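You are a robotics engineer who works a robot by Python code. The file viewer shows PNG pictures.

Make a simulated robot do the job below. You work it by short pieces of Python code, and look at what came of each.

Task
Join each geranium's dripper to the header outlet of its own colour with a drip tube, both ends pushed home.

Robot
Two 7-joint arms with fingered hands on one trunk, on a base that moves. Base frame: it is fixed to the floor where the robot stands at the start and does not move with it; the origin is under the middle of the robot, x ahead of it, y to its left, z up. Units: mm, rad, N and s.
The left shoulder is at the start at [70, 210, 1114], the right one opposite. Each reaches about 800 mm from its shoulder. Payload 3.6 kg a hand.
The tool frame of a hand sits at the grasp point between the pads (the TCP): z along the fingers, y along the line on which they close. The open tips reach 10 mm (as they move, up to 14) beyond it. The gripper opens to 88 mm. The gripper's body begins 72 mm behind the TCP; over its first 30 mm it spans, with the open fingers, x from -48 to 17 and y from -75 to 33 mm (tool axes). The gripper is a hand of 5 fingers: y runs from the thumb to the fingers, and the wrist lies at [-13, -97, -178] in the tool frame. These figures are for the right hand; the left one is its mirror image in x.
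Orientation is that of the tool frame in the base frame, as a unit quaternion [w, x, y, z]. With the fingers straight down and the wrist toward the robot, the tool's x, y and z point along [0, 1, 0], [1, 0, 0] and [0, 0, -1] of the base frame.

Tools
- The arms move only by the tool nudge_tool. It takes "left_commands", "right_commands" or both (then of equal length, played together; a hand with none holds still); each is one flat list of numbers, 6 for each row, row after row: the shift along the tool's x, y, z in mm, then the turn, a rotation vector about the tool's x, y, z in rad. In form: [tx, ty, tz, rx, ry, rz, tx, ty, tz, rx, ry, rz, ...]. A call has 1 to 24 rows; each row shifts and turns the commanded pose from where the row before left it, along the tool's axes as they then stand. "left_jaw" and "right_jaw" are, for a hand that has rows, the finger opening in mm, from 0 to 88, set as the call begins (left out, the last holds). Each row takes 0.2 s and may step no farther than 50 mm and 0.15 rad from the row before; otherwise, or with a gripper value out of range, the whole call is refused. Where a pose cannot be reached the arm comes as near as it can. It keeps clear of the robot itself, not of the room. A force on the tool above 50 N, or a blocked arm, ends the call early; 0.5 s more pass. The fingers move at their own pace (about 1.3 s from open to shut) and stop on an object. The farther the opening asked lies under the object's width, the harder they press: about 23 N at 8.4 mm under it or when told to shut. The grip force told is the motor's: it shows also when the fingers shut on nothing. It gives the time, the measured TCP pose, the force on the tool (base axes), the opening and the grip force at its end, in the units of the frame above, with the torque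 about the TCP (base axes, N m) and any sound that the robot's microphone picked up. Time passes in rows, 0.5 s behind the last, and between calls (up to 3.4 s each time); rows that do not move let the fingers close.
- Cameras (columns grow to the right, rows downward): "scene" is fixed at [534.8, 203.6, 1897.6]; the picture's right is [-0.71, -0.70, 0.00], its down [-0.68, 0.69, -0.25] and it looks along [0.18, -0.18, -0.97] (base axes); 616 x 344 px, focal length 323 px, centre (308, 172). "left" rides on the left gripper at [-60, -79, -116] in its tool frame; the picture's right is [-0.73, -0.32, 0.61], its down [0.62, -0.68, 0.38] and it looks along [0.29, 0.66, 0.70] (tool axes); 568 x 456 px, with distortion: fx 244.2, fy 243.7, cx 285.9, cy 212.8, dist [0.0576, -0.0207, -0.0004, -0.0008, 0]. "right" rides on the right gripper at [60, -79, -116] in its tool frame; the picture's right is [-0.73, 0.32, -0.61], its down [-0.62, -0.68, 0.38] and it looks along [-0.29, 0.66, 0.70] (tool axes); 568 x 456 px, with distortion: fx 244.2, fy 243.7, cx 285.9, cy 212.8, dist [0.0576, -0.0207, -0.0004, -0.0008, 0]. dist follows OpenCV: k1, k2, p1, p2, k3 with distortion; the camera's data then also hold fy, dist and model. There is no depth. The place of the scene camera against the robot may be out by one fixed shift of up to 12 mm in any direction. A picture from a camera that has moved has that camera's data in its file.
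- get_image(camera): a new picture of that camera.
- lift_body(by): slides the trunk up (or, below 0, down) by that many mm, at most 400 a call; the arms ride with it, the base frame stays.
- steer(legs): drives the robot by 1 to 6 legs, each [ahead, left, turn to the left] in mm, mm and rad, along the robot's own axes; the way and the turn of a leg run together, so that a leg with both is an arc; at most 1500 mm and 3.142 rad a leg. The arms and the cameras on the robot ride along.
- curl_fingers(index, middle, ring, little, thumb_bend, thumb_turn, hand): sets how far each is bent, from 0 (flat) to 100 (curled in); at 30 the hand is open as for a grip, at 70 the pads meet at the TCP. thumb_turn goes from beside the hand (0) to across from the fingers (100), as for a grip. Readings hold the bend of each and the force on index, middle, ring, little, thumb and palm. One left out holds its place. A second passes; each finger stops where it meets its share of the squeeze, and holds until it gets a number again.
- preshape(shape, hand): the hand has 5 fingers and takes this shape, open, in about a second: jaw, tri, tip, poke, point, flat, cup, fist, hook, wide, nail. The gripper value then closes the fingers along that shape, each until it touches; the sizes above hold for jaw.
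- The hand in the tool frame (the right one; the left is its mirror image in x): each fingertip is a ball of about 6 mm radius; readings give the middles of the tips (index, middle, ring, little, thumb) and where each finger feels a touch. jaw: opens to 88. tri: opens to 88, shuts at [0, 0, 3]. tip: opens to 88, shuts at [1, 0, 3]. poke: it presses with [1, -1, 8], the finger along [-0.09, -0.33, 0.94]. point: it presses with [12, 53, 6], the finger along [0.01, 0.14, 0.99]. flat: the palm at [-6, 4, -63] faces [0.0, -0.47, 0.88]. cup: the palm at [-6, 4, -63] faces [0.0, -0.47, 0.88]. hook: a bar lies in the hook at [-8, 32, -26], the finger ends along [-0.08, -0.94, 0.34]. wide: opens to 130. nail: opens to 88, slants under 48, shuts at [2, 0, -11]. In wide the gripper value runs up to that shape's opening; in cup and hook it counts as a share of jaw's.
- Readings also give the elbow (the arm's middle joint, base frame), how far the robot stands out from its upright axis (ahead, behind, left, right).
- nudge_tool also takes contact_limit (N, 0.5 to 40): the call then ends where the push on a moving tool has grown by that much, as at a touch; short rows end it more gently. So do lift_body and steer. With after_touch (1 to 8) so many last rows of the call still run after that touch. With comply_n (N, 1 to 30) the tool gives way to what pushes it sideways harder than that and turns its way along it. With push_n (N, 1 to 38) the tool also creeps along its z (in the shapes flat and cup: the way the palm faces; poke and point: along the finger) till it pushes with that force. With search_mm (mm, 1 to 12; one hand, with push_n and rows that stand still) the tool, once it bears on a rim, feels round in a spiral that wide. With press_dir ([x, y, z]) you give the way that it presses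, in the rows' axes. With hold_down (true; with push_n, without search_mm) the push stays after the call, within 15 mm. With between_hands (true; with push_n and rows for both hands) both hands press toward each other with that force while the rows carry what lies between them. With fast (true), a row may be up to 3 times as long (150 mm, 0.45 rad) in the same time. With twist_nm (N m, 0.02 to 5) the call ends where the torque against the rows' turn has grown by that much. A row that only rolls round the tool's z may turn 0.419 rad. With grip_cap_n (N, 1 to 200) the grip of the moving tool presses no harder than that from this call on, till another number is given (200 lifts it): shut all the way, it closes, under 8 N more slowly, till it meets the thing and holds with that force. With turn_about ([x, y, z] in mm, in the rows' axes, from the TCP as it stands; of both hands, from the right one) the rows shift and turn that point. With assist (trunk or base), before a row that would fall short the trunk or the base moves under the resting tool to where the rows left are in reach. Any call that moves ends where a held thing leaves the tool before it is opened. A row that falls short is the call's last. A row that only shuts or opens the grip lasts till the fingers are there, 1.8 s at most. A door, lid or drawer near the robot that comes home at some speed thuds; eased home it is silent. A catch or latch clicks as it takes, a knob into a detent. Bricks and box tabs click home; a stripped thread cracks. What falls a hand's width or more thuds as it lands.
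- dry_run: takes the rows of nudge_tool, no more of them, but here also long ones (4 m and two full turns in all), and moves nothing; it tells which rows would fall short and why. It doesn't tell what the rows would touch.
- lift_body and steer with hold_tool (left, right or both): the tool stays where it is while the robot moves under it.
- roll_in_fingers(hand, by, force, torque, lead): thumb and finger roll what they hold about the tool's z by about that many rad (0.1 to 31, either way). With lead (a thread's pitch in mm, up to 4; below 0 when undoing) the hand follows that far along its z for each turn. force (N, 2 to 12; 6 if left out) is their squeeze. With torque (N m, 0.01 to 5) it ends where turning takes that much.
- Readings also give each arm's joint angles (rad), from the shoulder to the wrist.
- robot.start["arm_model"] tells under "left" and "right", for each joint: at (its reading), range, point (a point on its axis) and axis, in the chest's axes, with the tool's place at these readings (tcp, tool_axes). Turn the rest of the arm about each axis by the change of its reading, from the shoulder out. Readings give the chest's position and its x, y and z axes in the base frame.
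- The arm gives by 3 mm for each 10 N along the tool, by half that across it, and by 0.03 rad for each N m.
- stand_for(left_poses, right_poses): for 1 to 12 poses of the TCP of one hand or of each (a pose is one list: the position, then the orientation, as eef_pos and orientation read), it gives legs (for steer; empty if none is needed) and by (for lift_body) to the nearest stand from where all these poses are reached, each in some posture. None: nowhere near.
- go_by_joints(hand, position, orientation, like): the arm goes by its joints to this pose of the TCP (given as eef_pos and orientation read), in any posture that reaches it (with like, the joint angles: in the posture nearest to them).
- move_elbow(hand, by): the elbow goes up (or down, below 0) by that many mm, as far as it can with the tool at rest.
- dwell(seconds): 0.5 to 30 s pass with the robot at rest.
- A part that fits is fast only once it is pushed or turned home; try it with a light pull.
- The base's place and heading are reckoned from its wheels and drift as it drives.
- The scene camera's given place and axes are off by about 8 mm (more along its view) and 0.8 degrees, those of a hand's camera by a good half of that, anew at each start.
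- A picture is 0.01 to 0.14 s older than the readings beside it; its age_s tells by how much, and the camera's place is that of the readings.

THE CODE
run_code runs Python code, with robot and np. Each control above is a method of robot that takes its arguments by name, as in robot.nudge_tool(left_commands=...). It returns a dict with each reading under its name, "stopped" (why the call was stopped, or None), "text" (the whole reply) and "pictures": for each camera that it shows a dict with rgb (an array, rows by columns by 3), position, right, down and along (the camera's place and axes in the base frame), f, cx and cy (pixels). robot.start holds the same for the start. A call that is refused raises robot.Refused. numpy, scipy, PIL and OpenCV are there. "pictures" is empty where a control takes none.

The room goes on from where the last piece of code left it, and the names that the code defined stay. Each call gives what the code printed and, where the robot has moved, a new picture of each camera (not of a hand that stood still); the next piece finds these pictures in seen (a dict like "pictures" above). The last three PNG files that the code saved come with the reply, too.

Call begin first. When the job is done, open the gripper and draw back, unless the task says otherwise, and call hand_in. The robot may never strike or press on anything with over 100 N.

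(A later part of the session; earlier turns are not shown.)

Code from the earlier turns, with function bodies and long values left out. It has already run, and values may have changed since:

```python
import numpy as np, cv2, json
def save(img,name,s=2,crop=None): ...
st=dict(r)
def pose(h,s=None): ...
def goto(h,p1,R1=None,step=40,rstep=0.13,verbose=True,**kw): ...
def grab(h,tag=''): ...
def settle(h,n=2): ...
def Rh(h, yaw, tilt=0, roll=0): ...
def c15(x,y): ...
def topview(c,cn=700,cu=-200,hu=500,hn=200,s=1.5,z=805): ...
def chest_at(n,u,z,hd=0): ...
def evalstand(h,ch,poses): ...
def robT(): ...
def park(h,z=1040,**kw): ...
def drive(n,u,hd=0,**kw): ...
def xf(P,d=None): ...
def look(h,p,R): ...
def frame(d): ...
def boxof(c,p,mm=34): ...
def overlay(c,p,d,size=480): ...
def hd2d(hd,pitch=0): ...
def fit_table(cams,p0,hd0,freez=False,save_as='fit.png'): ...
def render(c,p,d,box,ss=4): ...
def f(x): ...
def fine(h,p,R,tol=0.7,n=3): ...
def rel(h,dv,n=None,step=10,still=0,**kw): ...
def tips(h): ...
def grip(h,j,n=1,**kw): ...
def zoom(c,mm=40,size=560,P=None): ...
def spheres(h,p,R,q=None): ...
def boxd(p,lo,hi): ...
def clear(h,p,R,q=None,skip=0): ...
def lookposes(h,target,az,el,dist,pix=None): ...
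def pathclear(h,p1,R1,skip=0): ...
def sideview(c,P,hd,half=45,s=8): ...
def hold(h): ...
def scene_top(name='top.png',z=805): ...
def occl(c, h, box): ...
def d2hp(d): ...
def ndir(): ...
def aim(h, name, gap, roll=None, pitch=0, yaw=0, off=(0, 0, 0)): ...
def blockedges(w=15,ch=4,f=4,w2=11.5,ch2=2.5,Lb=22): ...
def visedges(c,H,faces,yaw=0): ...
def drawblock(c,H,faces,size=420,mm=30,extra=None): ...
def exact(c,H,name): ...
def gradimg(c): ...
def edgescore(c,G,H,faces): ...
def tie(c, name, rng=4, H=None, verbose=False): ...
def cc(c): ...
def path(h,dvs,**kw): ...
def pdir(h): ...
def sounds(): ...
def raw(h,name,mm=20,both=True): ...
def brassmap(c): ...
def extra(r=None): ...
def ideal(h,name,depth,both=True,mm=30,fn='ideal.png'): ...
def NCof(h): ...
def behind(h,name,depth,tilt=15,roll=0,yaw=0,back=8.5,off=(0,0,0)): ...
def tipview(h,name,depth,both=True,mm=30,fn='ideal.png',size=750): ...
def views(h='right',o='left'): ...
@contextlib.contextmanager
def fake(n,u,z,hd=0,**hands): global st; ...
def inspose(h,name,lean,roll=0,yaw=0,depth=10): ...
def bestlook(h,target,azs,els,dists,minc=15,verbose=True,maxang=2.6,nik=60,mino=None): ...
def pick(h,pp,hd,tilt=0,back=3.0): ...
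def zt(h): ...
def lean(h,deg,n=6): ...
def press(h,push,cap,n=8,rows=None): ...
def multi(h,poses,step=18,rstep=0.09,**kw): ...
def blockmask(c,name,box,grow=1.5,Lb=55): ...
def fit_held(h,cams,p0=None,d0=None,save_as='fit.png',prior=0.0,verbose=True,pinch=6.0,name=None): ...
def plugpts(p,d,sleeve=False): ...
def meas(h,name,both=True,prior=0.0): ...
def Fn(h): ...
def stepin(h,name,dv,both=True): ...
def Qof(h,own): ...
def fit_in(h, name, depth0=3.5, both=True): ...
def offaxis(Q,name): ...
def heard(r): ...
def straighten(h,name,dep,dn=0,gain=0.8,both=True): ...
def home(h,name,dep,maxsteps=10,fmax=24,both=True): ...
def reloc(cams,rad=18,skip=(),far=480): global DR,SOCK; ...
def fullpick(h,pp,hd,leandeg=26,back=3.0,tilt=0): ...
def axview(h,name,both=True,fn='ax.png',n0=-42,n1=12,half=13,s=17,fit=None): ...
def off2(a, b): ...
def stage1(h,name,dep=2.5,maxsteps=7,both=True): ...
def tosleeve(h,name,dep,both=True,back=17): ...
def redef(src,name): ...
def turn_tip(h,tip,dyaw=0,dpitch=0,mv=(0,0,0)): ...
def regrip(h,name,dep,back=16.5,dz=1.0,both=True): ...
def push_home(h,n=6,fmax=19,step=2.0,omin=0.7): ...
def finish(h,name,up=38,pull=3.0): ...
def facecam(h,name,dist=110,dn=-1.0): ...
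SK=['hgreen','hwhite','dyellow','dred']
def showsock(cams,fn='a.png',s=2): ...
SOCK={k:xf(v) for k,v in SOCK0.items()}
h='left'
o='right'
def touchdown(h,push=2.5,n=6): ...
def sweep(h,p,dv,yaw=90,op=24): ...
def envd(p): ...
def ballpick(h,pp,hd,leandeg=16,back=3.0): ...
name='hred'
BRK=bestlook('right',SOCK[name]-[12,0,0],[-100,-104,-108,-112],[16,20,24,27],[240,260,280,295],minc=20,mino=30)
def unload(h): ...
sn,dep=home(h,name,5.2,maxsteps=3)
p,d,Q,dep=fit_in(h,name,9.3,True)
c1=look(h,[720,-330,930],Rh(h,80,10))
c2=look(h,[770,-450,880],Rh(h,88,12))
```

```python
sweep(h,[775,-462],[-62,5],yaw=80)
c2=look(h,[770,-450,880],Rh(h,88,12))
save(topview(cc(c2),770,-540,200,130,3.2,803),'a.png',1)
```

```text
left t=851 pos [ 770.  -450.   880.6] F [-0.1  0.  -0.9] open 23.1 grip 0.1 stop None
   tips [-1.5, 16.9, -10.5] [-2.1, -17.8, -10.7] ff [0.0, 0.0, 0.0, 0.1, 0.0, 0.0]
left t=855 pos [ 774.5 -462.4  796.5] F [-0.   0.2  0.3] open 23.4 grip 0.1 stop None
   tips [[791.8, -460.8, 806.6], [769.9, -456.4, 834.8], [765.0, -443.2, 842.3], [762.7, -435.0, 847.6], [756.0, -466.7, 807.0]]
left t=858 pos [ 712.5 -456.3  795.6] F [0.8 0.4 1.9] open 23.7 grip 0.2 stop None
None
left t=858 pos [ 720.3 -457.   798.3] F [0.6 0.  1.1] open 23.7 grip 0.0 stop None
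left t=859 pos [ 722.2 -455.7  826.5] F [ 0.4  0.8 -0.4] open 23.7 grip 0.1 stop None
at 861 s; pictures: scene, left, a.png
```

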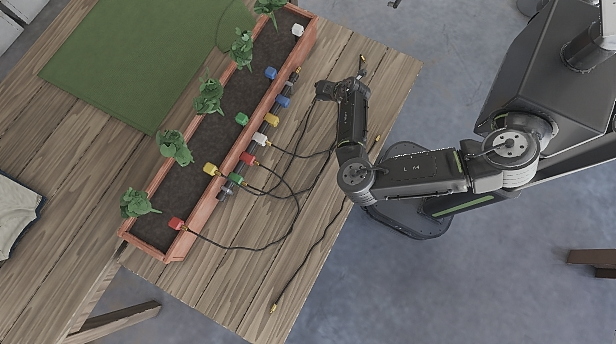

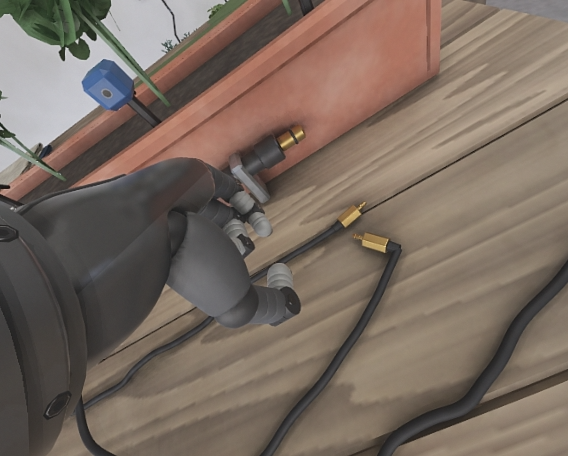

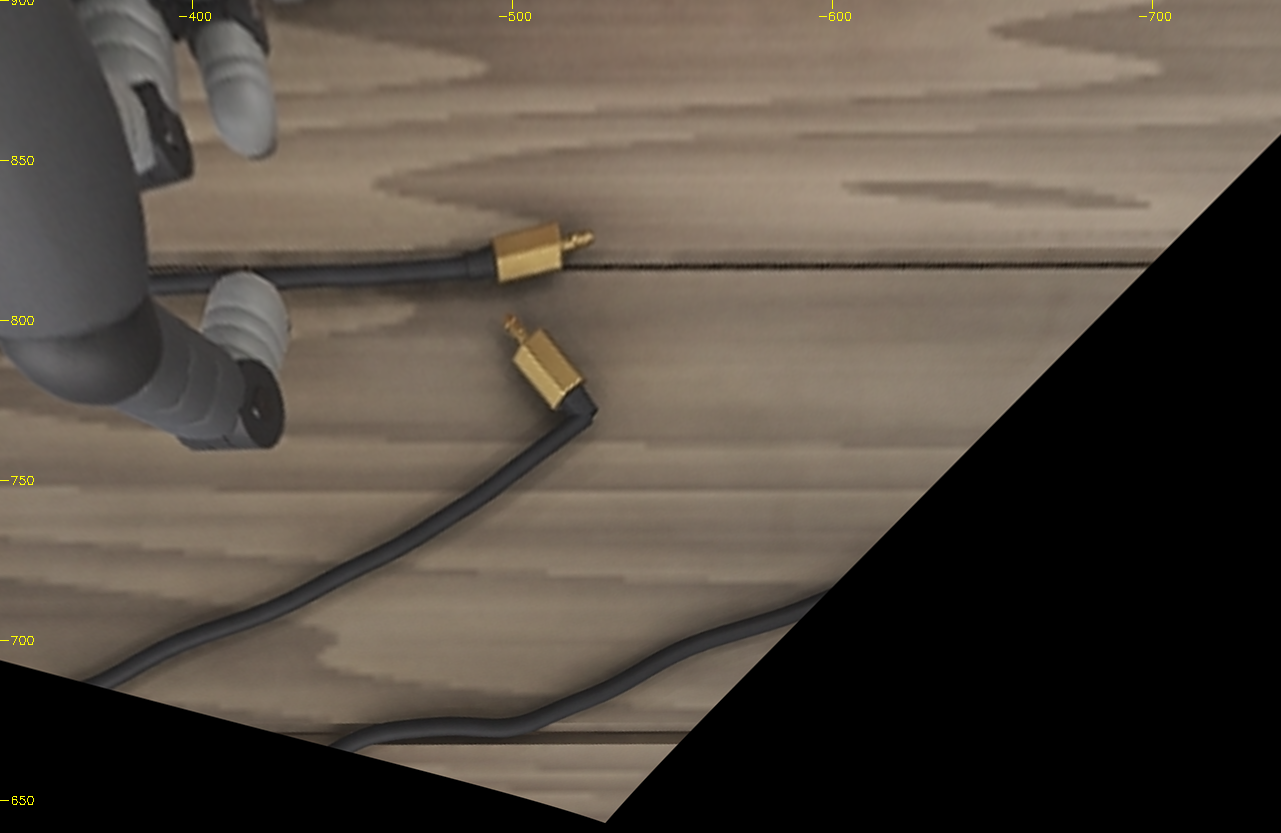

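```python
sweep(h,[750,-492],[-62,12],yaw=75)
c2=look(h,[770,-450,880],Rh(h,88,12))
save(topview(cc(c2),760,-540,200,130,3.2,803),'a.png',1)
```

```text
left t=861 pos [ 769.9 -449.7  882.7] F [0.3 0.1 0.6] open 23.7 grip 0.0 stop None
   tips [-1.4, 17.3, -10.1] [-0.9, -19.0, -10.5] ff [0.0, 0.1, 0.0, 0.0, 0.0, 0.1]
left t=865 pos [ 749.3 -491.6  796.1] F [-0.   0.5  0.4] open 23.8 grip 0.1 stop None
   tips [[766.4, -488.5, 806.2], [744.2, -486.1, 834.4], [738.2, -473.5, 842.0], [735.2, -465.5, 847.3], [731.2, -497.5, 806.6]]
left t=868 pos [ 689.2 -479.4  796.5] F [ 1.7 -0.2  2.3] open 23.7 grip 0.0 stop None
None
left t=868 pos [ 696.5 -481.   796. ] F [ 0.2 -0.7  0.4] open 23.8 grip 0.0 stop None
left t=869 pos [ 695.  -478.7  827.4] F [-0.4 -0.4  0.3] open 23.9 grip 0.1 stop None
at 871 s; pictures: scene, a.png
```

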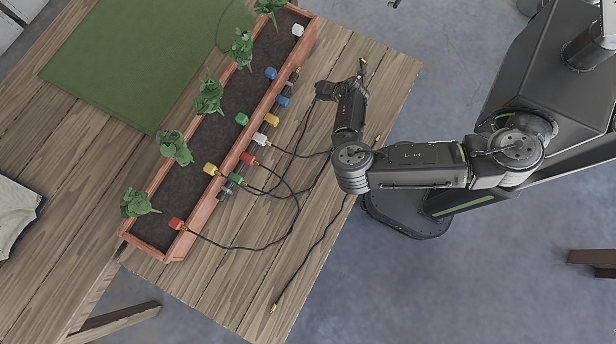

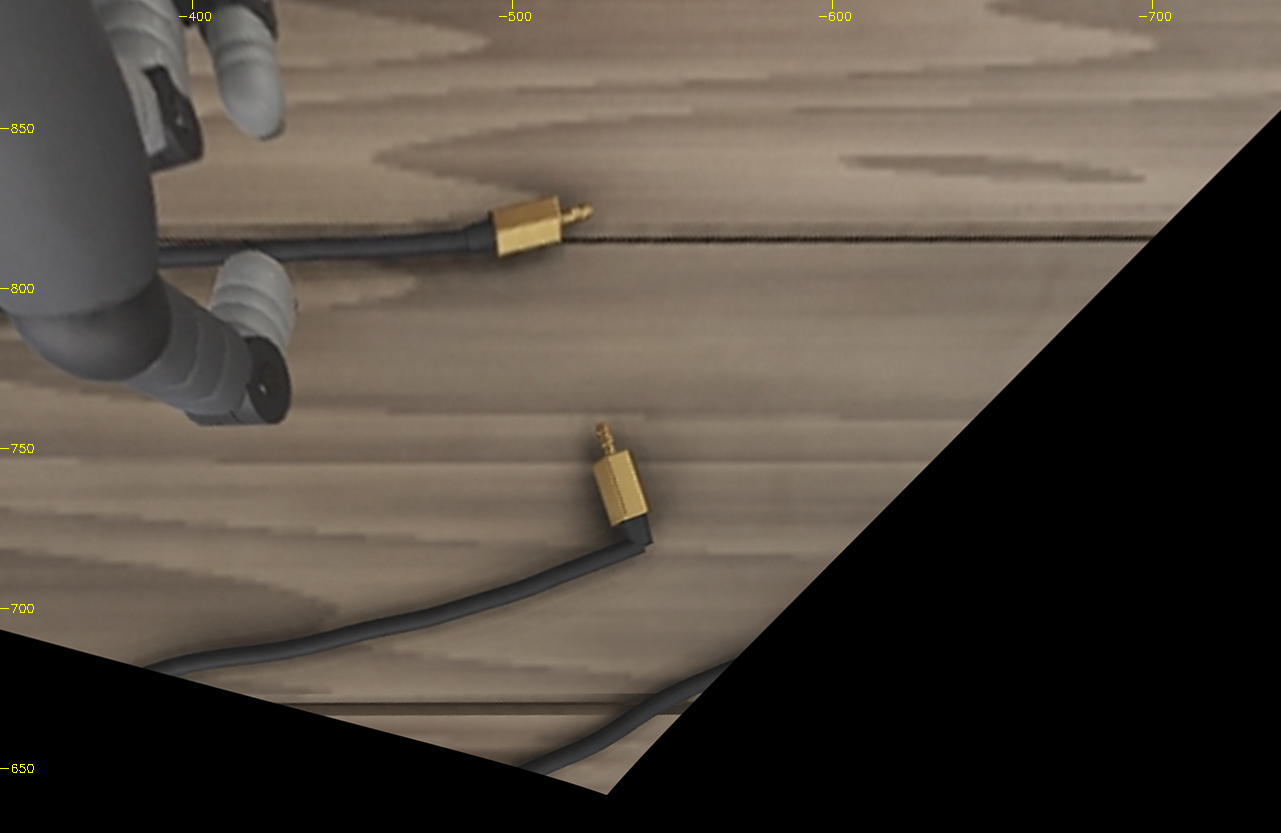

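```python
c2=look(h,[812,-478,865],Rh(h,80,18))
pp,hd=fit_table([c2],[818,-505,806.4],-78)
print(ballpick(h,pp,hd,17))
```

```text
plug [ 818.4 -503.3  806.4] heading -75.3 cost 15.7
left t=872 pos [ 811.4 -475.6  867. ] F [-0.  -0.5 -0.1] open 23.9 grip 0.0 stop None
   tips [-2.5, 18.3, -10.5] [-0.9, -19.0, -10.5] ff [0.0, 0.0, 0.1, 0.0, 0.0, 0.1]
left t=879 pos [ 817.8 -498.   795.5] F [0.5 0.2 2.3] open 24.4 grip 0.1 stop None
[[ 836.2 -495.8  806. ]
 [ 799.7 -503.7  806. ]] [ 818.4 -503.3  806.4]
   tips [-2.5, 18.3, -10.5] [-0.9, -19.0, -10.5] ff [1.6, 0.0, 0.0, 0.1, 0.0, 0.0] ['left_touch: [[-5.1, 15.3, -4.0], -, -, -, -]']
left t=883 pos [ 818.5 -498.7  795.1] F [1.1 0.2 3.5] open 8.1 grip 5.4 stop None
   tips [-3.0, 8.2, -11.3] [-2.5, -12.8, -12.1] ff [7.1, 0.1, 0.0, 0.0, 4.1, 0.1] ['left_touch: [[-4.1, 5.8, -8.2], -, -, -, [-2.4, -7.9, -10.3]]']
left t=884 pos [ 818.8 -498.7  794.8] F [-0.   2.3  4.8] open 8.5 grip 5.6 stop None
   tips [-3.0, 8.2, -11.3] [-2.5, -12.8, -12.1] ff [8.8, 0.1, 0.0, 0.0, 5.1, 0.0] ['left_touch: [[-4.2, 7.5, -9.4], -, -, -, [-2.9, -8.0, -10.5]]']
left t=885 pos [ 818.7 -499.   794.6] F [-0.7 -0.3  4.5] open 7.3 grip 12.0 stop None
   tips [-5.2, 7.1, -11.4] [-1.6, -12.7, -12.5] ff [12.8, 0.0, 0.0, 0.1, 12.5, 0.1] ['left_touch: [[-4.8, 4.4, -10.9], -, -, -, [-1.5, -7.7, -10.5]]']
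left t=886 pos [ 818.7 -498.7  795.1] F [-1.1  0.6  3.7] open 7.4 grip 5.0 stop None
   tips [-2.7, 8.1, -11.2] [-3.4, -13.4, -12.2] ff [5.9, 0.1, 0.0, 0.0, 6.8, 0.0] ['left_touch: [[-3.8, 5.3, -10.0], -, -, -, [-2.2, -7.9, -8.5]]']
left t=887 pos [ 819.3 -497.   796.7] F [-0.2  1.   0.1] open 7.1 grip 4.5 stop None
   tips [-4.0, 8.2, -10.6] [-3.9, -12.8, -10.6] ff [4.2, 0.0, 0.0, 0.1, 3.9, 0.0] ['left_touch: [[-2.7, 3.9, -11.2], -, -, -, [-4.3, -7.7, -11.3]]']
left t=888 pos [ 819.1 -497.   797. ] F [ 0.2  0.  -0.5] open 7.1 grip 4.1 stop None
   tips [-2.8, 7.7, -9.9] [-2.6, -12.7, -11.8] ff [3.8, 0.0, 0.0, 0.0, 3.8, 0.0]
left t=889 pos [ 818.4 -501.8  797.2] F [-1.  -0.   0.1] open 7.1 grip 4.6 stop None
   tips [-2.8, 7.7, -9.9] [-2.6, -12.7, -11.8] ff [3.7, 0.0, 0.0, 0.1, 3.5, 0.1] ['left_touch: [[-4.0, 4.3, -11.2], -, -, -, [-2.4, -8.5, -10.8]]']
left t=891 pos [ 818.9 -501.8  797.5] F [-0.2  0.1 -0.5] open 6.9 grip 9.9 stop None
   tips [-4.0, 7.2, -11.1] [-1.6, -12.1, -10.6] ff [8.6, 0.1, 0.0, 0.0, 8.6, 0.1]
left t=892 pos [ 818.9 -501.8  797.5] F [ 0.2 -0.2  0.1] open 4.6 grip 22.7 stop None
   tips [-3.1, 7.3, -10.5] [-2.8, -11.7, -11.0] ff [21.2, 0.1, 0.0, 0.1, 21.2, 0.1]
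   tips [-3.1, 7.3, -10.5] [-2.8, -11.7, -11.0] ff [21.2, 0.1, 0.0, 0.1, 21.2, 0.1] ['left_touch: [[-2.4, 3.8, -10.9], -, -, -, [-2.5, -8.1, -11.0]]']
left t=893 pos [ 819.2 -502.1  805. ] F [-0.8  0.   0. ] open 4.6 grip 23.7 stop None
held t=893 [ 817.8 -504.5  816. ] heading -71.5 pitch 5.5 | lean 11.4 side 3.8 pinch at -3.4 off [0.6 0.2 0.3] cost 25
True
at 893 s; pictures: scene, left, a.png, fit.png
```

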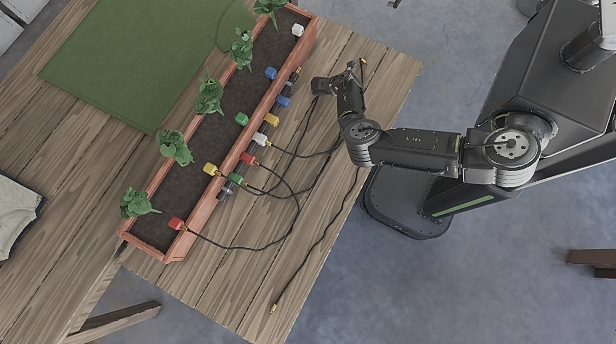

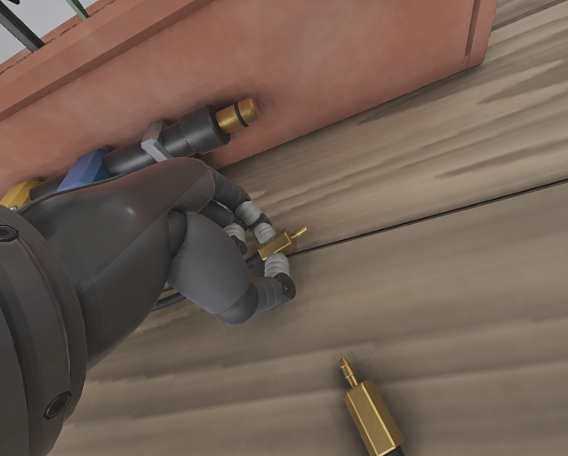

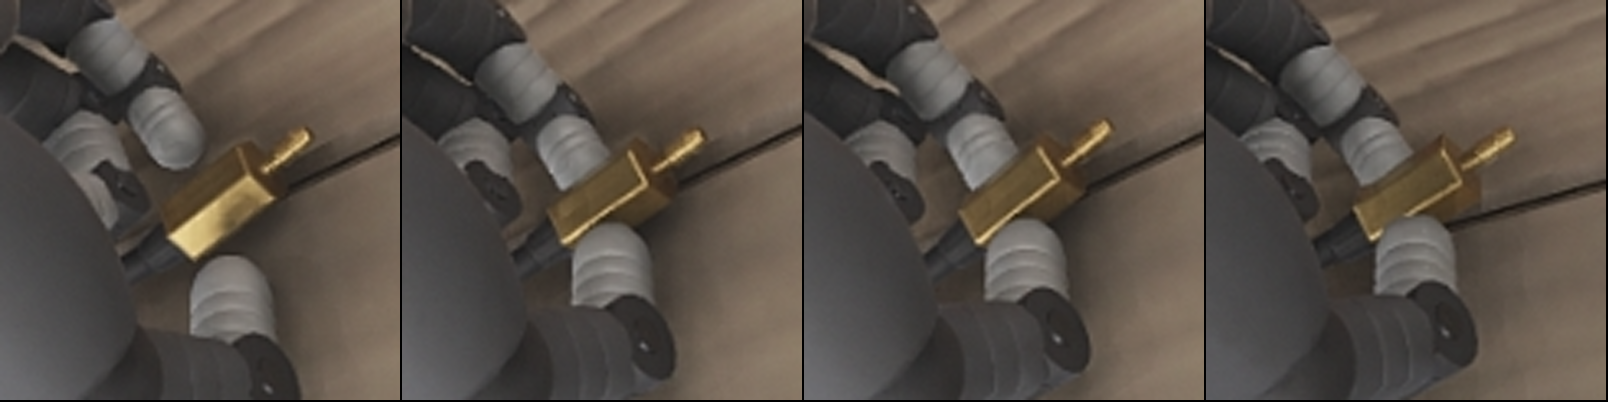

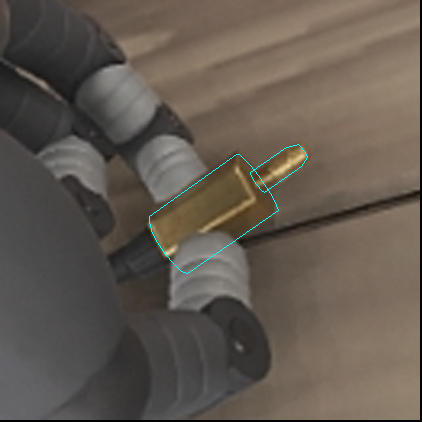

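```python
name='hyellow'
WP=[([790,-495,860],Rh(h,78,17,0)),([710,-440,880],Rh(h,75,17,5)),([680,-340,885],Rh(h,55,16,12)),([720,-295,880],Rh(h,25,16,20)),([795,-290,865],Rh(h,5,14,25))]
multi(h,WP,step=14);hold(h)
fit_held(h,[grab(h)])
```

```text
left t=901 pos [ 794.4 -289.6  863.1] F [-0.1 -0.3  0.2] open 4.5 grip 22.8 stop None
   tips [-3.1, 7.3, -10.5] [-3.5, -11.0, -11.5] ff [22.2, 0.1, 0.1, 0.0, 22.4, 0.1] ['left_touch: [[-3.4, 3.4, -11.3], -, -, -, [-4.1, -7.3, -11.1]]']
held t=901 [ 798.3 -286.1  873.9] heading 3.2 pitch 4.2 | lean 6.4 side 5.3 pinch at -3.3 off [-0.   0.3  0.3] cost 38
at 901 s; pictures: scene, left, fit.png
```

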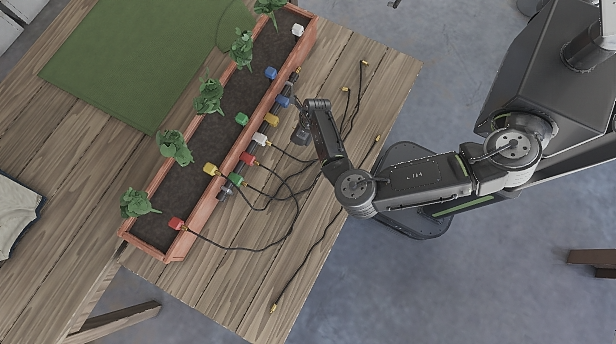

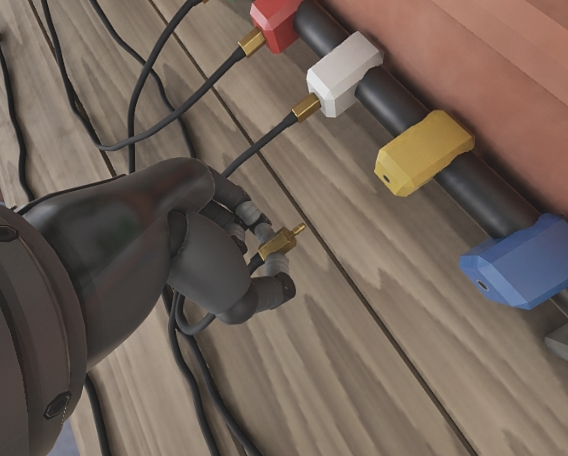

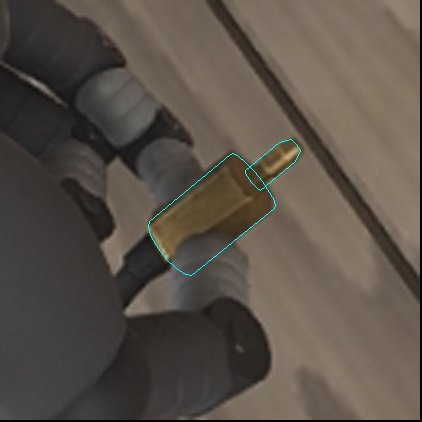

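```python
pa,Ra=aim(h,name,14,roll=22,pitch=3)
print(pa,[round(envd(a)-r) for a,r in spheres(h,pa,Ra)])
multi(h,[(pa+[-15,0,10],Ra),(pa,Ra)],step=10);hold(h)
BRK=bestlook('right',SOCK[name]-[12,0,0],[-100,-104,-108,-112],[16,20,24],[210,230,250,270],minc=20,mino=30)
print(pathclear('right',*BRK))
```

```text
[ 841.9 -287.9  837.2] [17, 19, 29, 53, 99, 37, 80]
left t=902 pos [ 842.9 -288.2  839.2] F [ 0.2 -0.5  0.3] open 4.5 grip 22.9 stop None
   tips [-3.1, 7.3, -10.5] [-3.5, -11.0, -11.5] ff [22.3, 0.0, 0.0, 0.0, 22.4, 0.0] ['left_touch: [[-2.9, 3.6, -10.8], -, -, -, [-3.5, -7.3, -10.2]]']
   cands 200 56
   0.23 [ 748.6 -403.8  918.6] [0.74, 0.1, -0.99, 0.73, 2.16, -1.11, 1.08] [49. 65.] (-100, 24, 270, (202, 90))
   0.22 [ 740.7 -394.9  919.4] [0.65, 0.14, -0.94, 0.91, 2.07, -0.99, 1.19] [49. 61.] (-104, 24, 270, (202, 90))
[48.6 65.4 -0. ]
at 903 s; pictures: scene, left
```

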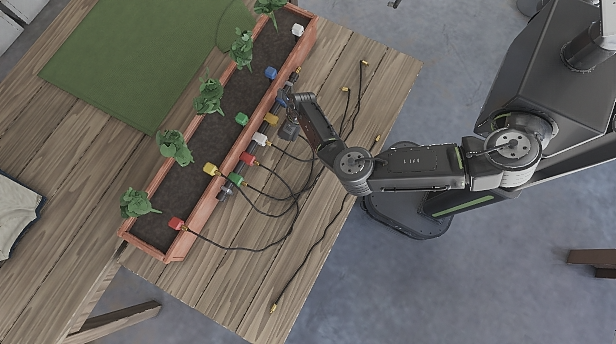

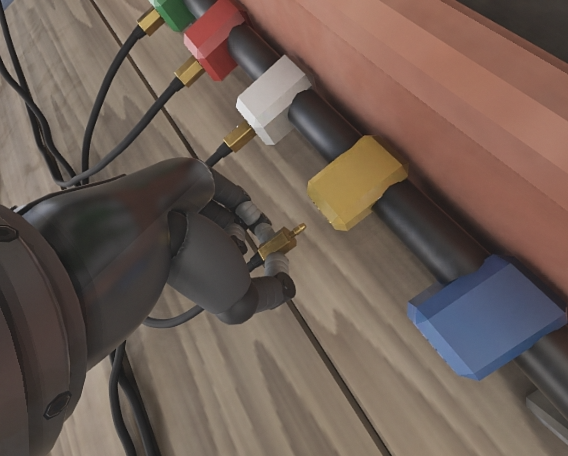

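```python
B2=bestlook('right',SOCK[name]-[12,0,0],[-102,-106,-110],[20,24],[210,230,245],minc=20,mino=30)
if B2: BRK=B2
print(pathclear('right',*BRK))
goto(o,BRK[0]+[-20,-130,60],BRK[1]);goto(o,*BRK,step=25);settle(o)
print(np.round(st[o+'_joint angles'],2))
p,d=fit_held(h,[tie(grab(h),name,verbose=True),tie(grab(o),name,verbose=True)])
axview(h,name,n0=-50,n1=10,s=15)
```

```text
cands 31 31
   0.19 [ 749.3 -377.1  908.8] [0.73, 0.02, -0.94, 0.65, 2.11, -1.07, 1.06] [39. 45.] (-102, 24, 245, (202, 90))
   0.18 [ 743.4 -368.2  909.7] [0.65, 0.05, -0.91, 0.82, 2.04, -0.95, 1.16] [40. 41.] (-106, 24, 245, (202, 90))
[38.8 44.8 -0. ]
right t=906 pos [ 729.  -505.5  967.3] F [ 0.2 -1.1 -0.1] open 26.9 grip 0.0 stop None
   err [-0.4  1.6 -1.5] rot 0.006
right t=908 pos [ 748.8 -377.1  911.3] F [ 0.2  0.5 -0.4] open 26.9 grip 0.0 stop None
   err [-0.5 -0.   2.5] rot 0.007
[ 0.8  0.1 -1.2  0.7  2.4 -1.   1. ]
tie left [-0.8  2.7] mm [1.3 0.9 0.3]
tie right [ 0.9 -1.6] mm [-0.5  0.7  1.2]
held t=909 [ 847.1 -284.7  849.8] heading -3.8 pitch 10.7 | lean 1.1 side -1.2 pinch at -3.2 off [ 0.2  0.8 -0.6] cost 332
at 909 s; pictures: scene, right, fit.png, ax.png
```

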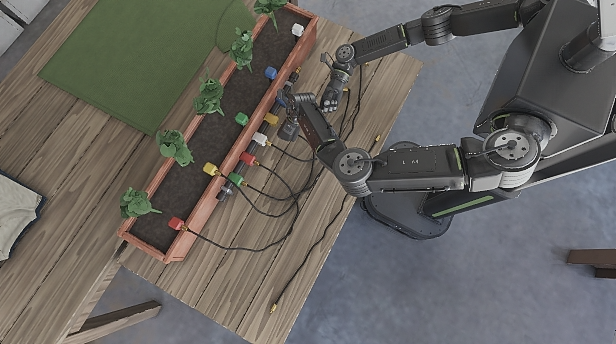

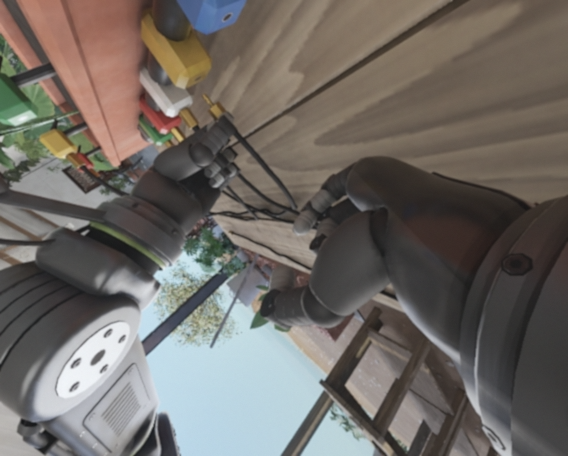

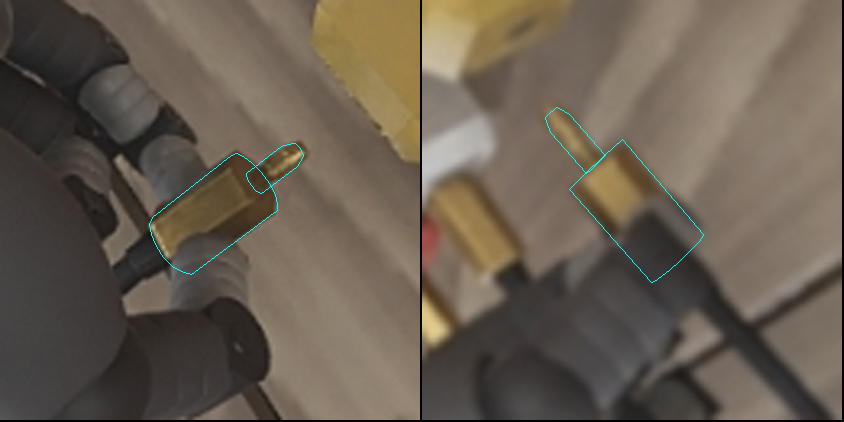

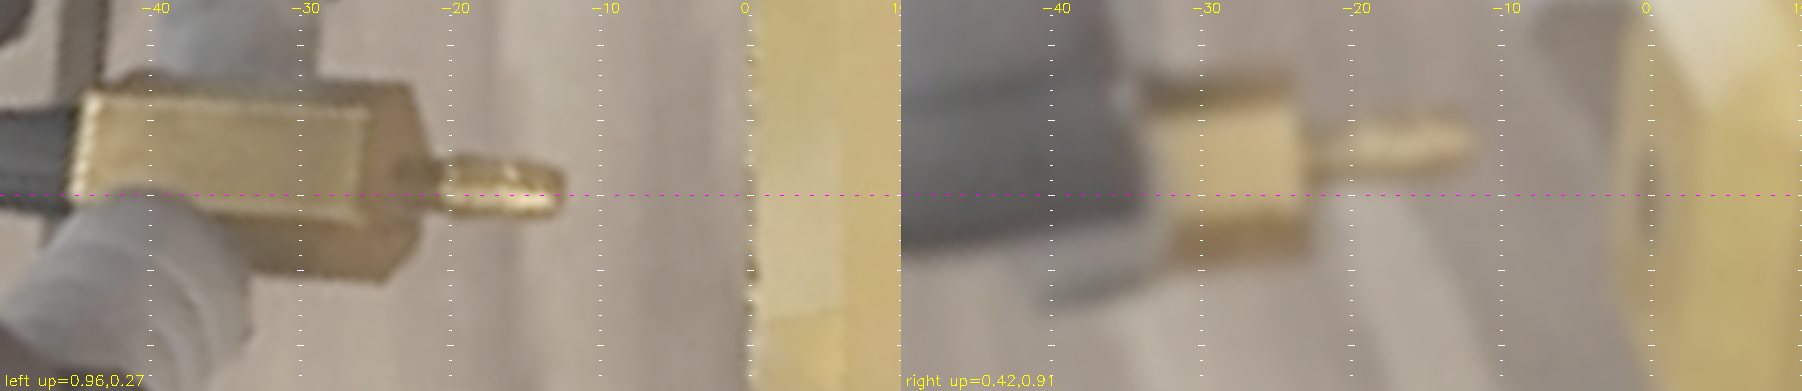

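```python
of=off2(0.2,3.6);print(of)
turn_tip(h,SOCK[name]+[-12,of[0],of[1]],3,-4,[7.5,-of[0],-of[1]])
axview(h,name)
```

```text
[-1.   4.4]
left t=910 pos [ 848.5 -286.9  836.7] F [ 0.1  0.1 -0.8] open 4.6 grip 23.3 stop None
   err [0.2 0.3 1.8] rot 0.003
at 912 s; pictures: scene, left, ax.png
```

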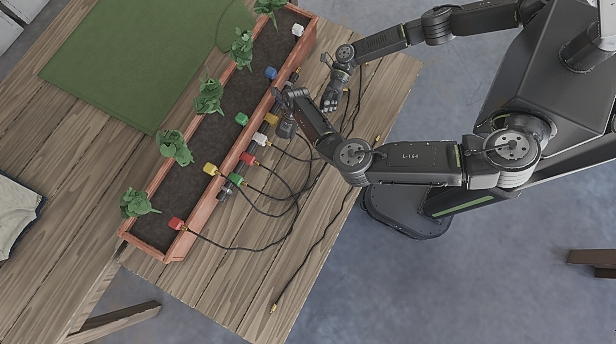

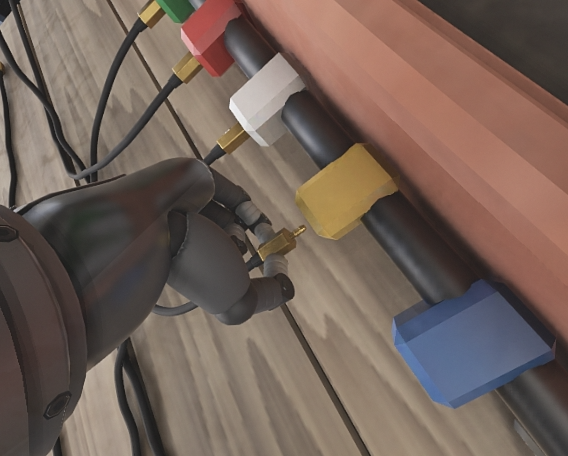

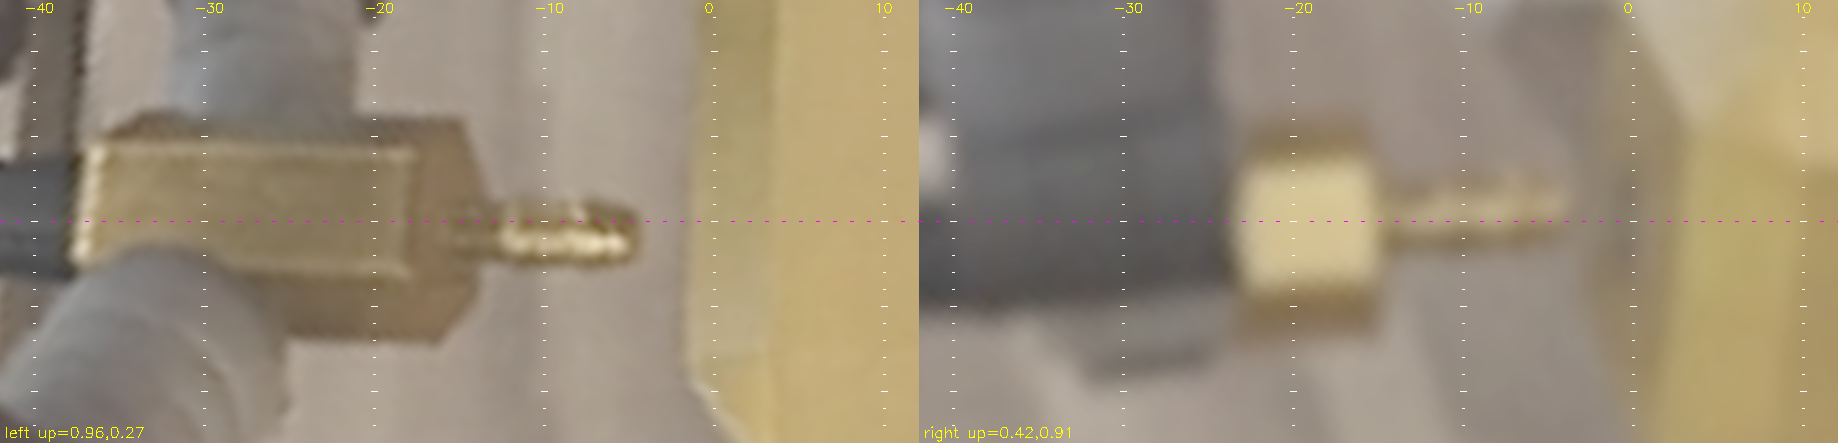

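```python
of=off2(-0.4,0.7);print(of)
r=path(h,[[0.7,-of[0]/2,-of[1]/2]]*2+[[1,0,0]]*7+[[0,0,0]]*2,contact_limit=5);print(r['stopped'],Fn(h))
p,d,Q,dep=fit_in(h,name,2.0,True);print(offaxis(p-4*d,name))
axview(h,name)
```

```text
[-0.7  1.1]
left t=914 pos [ 855.  -287.9  836.3] F [-4.2  1.2 -1.4] open 4.5 grip 23.0 stop None
None [-3.6  1.1 -1.4]
in hole: depth 1.3 heading -1.6 pitch 7.4 pinch at -2.6 off [ 0.1  0.4 -0.9] cost 157
[-0.   0.8 -3.1]
at 914 s; pictures: scene, left, fit.png, ax.png
```

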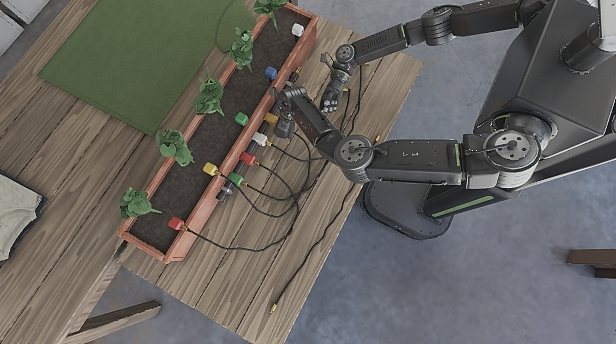

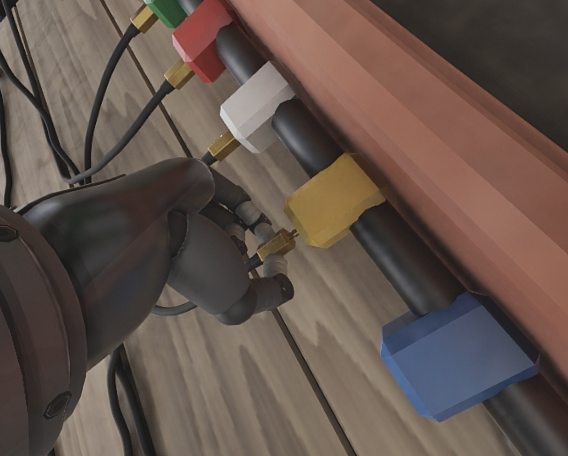

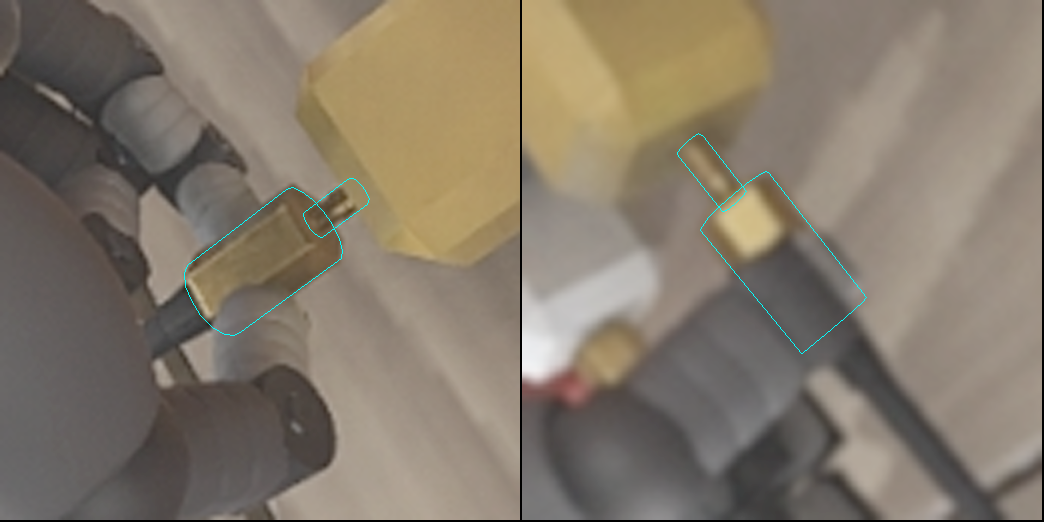

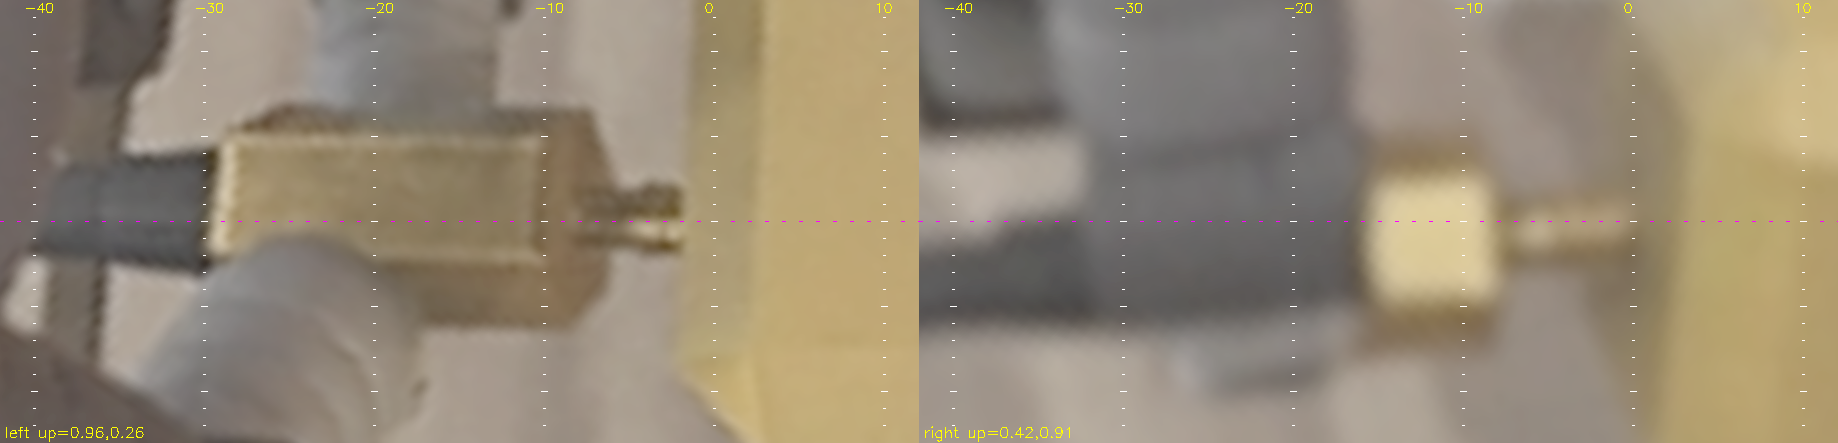

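```python
dep=stage1(h,name,2.0,maxsteps=6)
p,d,Q,dep=fit_in(h,name,dep,True)
axview(h,name)
```

```text
in hole: depth 1.3 heading -1.6 pitch 7.7 pinch at -2.6 off [ 0.1  0.4 -0.8] cost 156
left t=915 pos [ 856.2 -288.5  837.7] F [-5.3  2.3 -0.5] open 4.4 grip 23.8 stop None
   moved [ 0.8 -0.7  2. ] F [-5.1  2.3 -1.6] []
in hole: depth 1.7 heading 0.6 pitch 5.0 pinch at -2.1 off [-0.   0.   0.2] cost 154
left t=916 pos [ 857.9 -287.   838. ] F [-4.7  1.6 -2. ] open 4.2 grip 23.3 stop None
   moved [0.8 0.1 1.9] F [-5.6  1.4 -1.8] []
in hole: depth 3.0 heading -1.7 pitch -0.7 pinch at -2.2 off [ 0.  -0.1  1.3] cost 121
left t=917 pos [ 858.8 -288.7  839.2] F [-8.7  0.7 -1.3] open 4.2 grip 23.5 stop None
   moved [ 2.  -0.7 -0.3] F [-8.5  0.7 -1.6] []
in hole: depth 4.3 heading 2.2 pitch -1.4 pinch at -2.8 off [-0.   0.4 -0.2] cost 98
left t=918 pos [ 859.8 -288.6  839. ] F [-11.5  -0.   -0.9] open 4.2 grip 23.2 stop None
   moved [ 2.   0.7 -0.5] F [-10.5   0.6  -1.9] []
in hole: depth 4.9 heading -0.5 pitch 0.4 pinch at -1.9 off [-0. -0.  1.] cost 89
left t=919 pos [ 862.5 -288.9  838.3] F [-13.3   1.5  -1.6] open 4.2 grip 22.9 stop None
   moved [ 2.  -0.2  0.1] F [-13.2   0.9  -1.6] []
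in hole: depth 6.3 heading 0.4 pitch 0.9 pinch at -2.2 off [ 0.   0.4 -0.9] cost 106
left t=920 pos [ 862.6 -289.5  837.8] F [-14.1   0.9  -1.6] open 4.2 grip 23.1 stop None
   moved [2.  0.1 0.3] F [-14.4   1.3  -1.6] []
in hole: depth 6.1 heading 1.5 pitch 0.3 pinch at -0.5 off [-0.   0.3 -0.6] cost 115
at 920 s; pictures: scene, left, fit.png, ax.png
```

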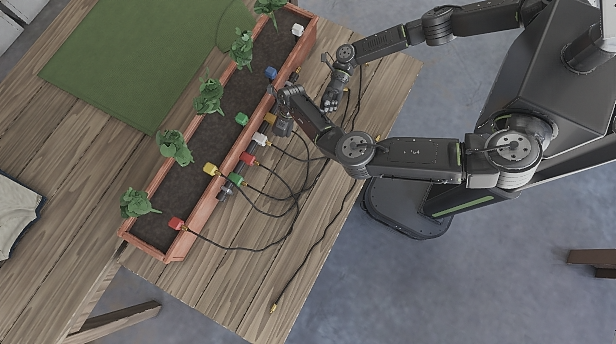

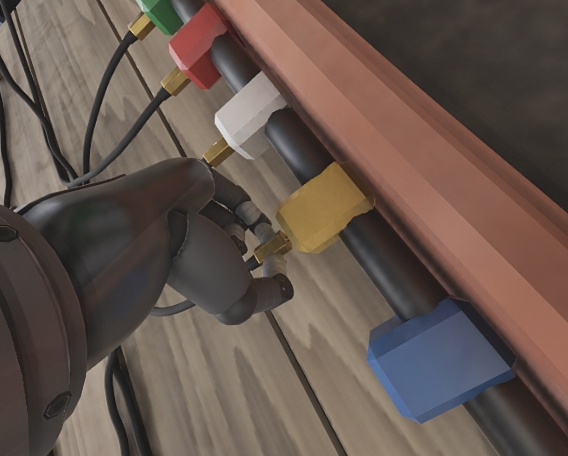

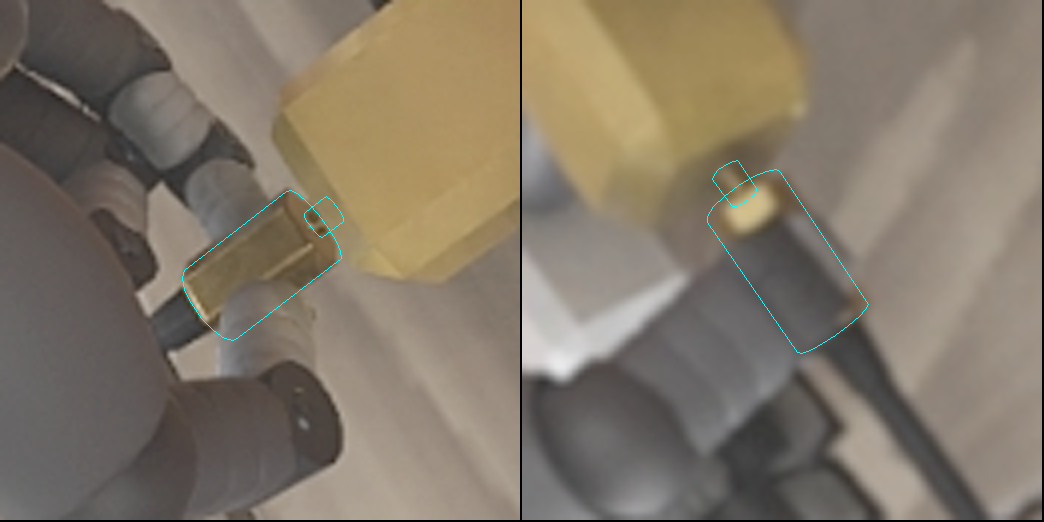

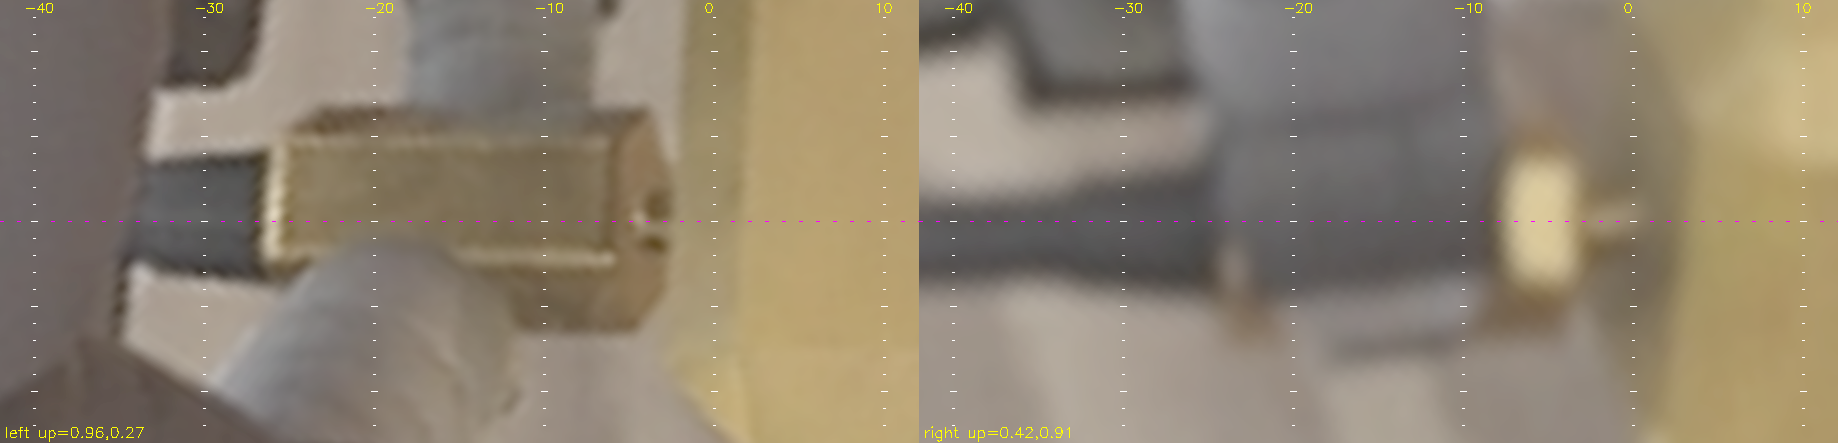

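```python
def sleevepose(h,name,dep,tilt=10,roll=25,yaw=0,dz=0):
    R=Rh(h,yaw,tilt,roll)
    ref=np.array([-34.8,-4.5,-10.6])+Rh('left',0,10,25)@NCof('left')
    if h=='right': ref[1]*=-1
    return SOCK[name]+ref+[dep-4.4,0,dz]-R@NCof(h),R
unload(h)
grip(h,17,n=1,grip_cap_n=200)
ps,Rs=sleevepose(h,name,6.2,10,22)
print(ps,pose(h)[0])
goto(h,ps,Rs,step=5,rstep=0.04);settle(h,2)
p,d,Q,dep=fit_in(h,name,dep,True)
print((tips(h)[[0,4]]-SOCK[name]).round(1))
axview(h,name,n0=-48,n1=6)
```

```text
left t=920 pos [ 861.8 -288.8  839. ] F [-1.9 -1.3 -1. ] open 4.3 grip 22.8 stop None
left t=922 pos [ 862.  -288.4  838.9] F [-0.1  1.2  0.1] open 17.8 grip 0.1 stop None
   tips [-1.5, 14.6, -10.7] [-1.9, -14.1, -11.9] ff [0.0, 0.0, 0.0, 0.0, 0.0, 0.0]
[ 847.2 -289.1  838.4] [ 862.  -288.4  838.9]
left t=923 pos [ 847.2 -288.3  838.6] F [-0.6  0.3  0. ] open 17.5 grip 0.1 stop None
   err [-0.   0.8  0.2] rot 0.005
in hole: depth 5.6 heading 0.3 pitch 1.0 pinch at -17.0 off [-0.   0.5  0.5] cost 242
[[-33.5  14.6  -6.1]
 [-33.3 -11.6   5.7]]
at 924 s; pictures: scene, left, fit.png, ax.png
```

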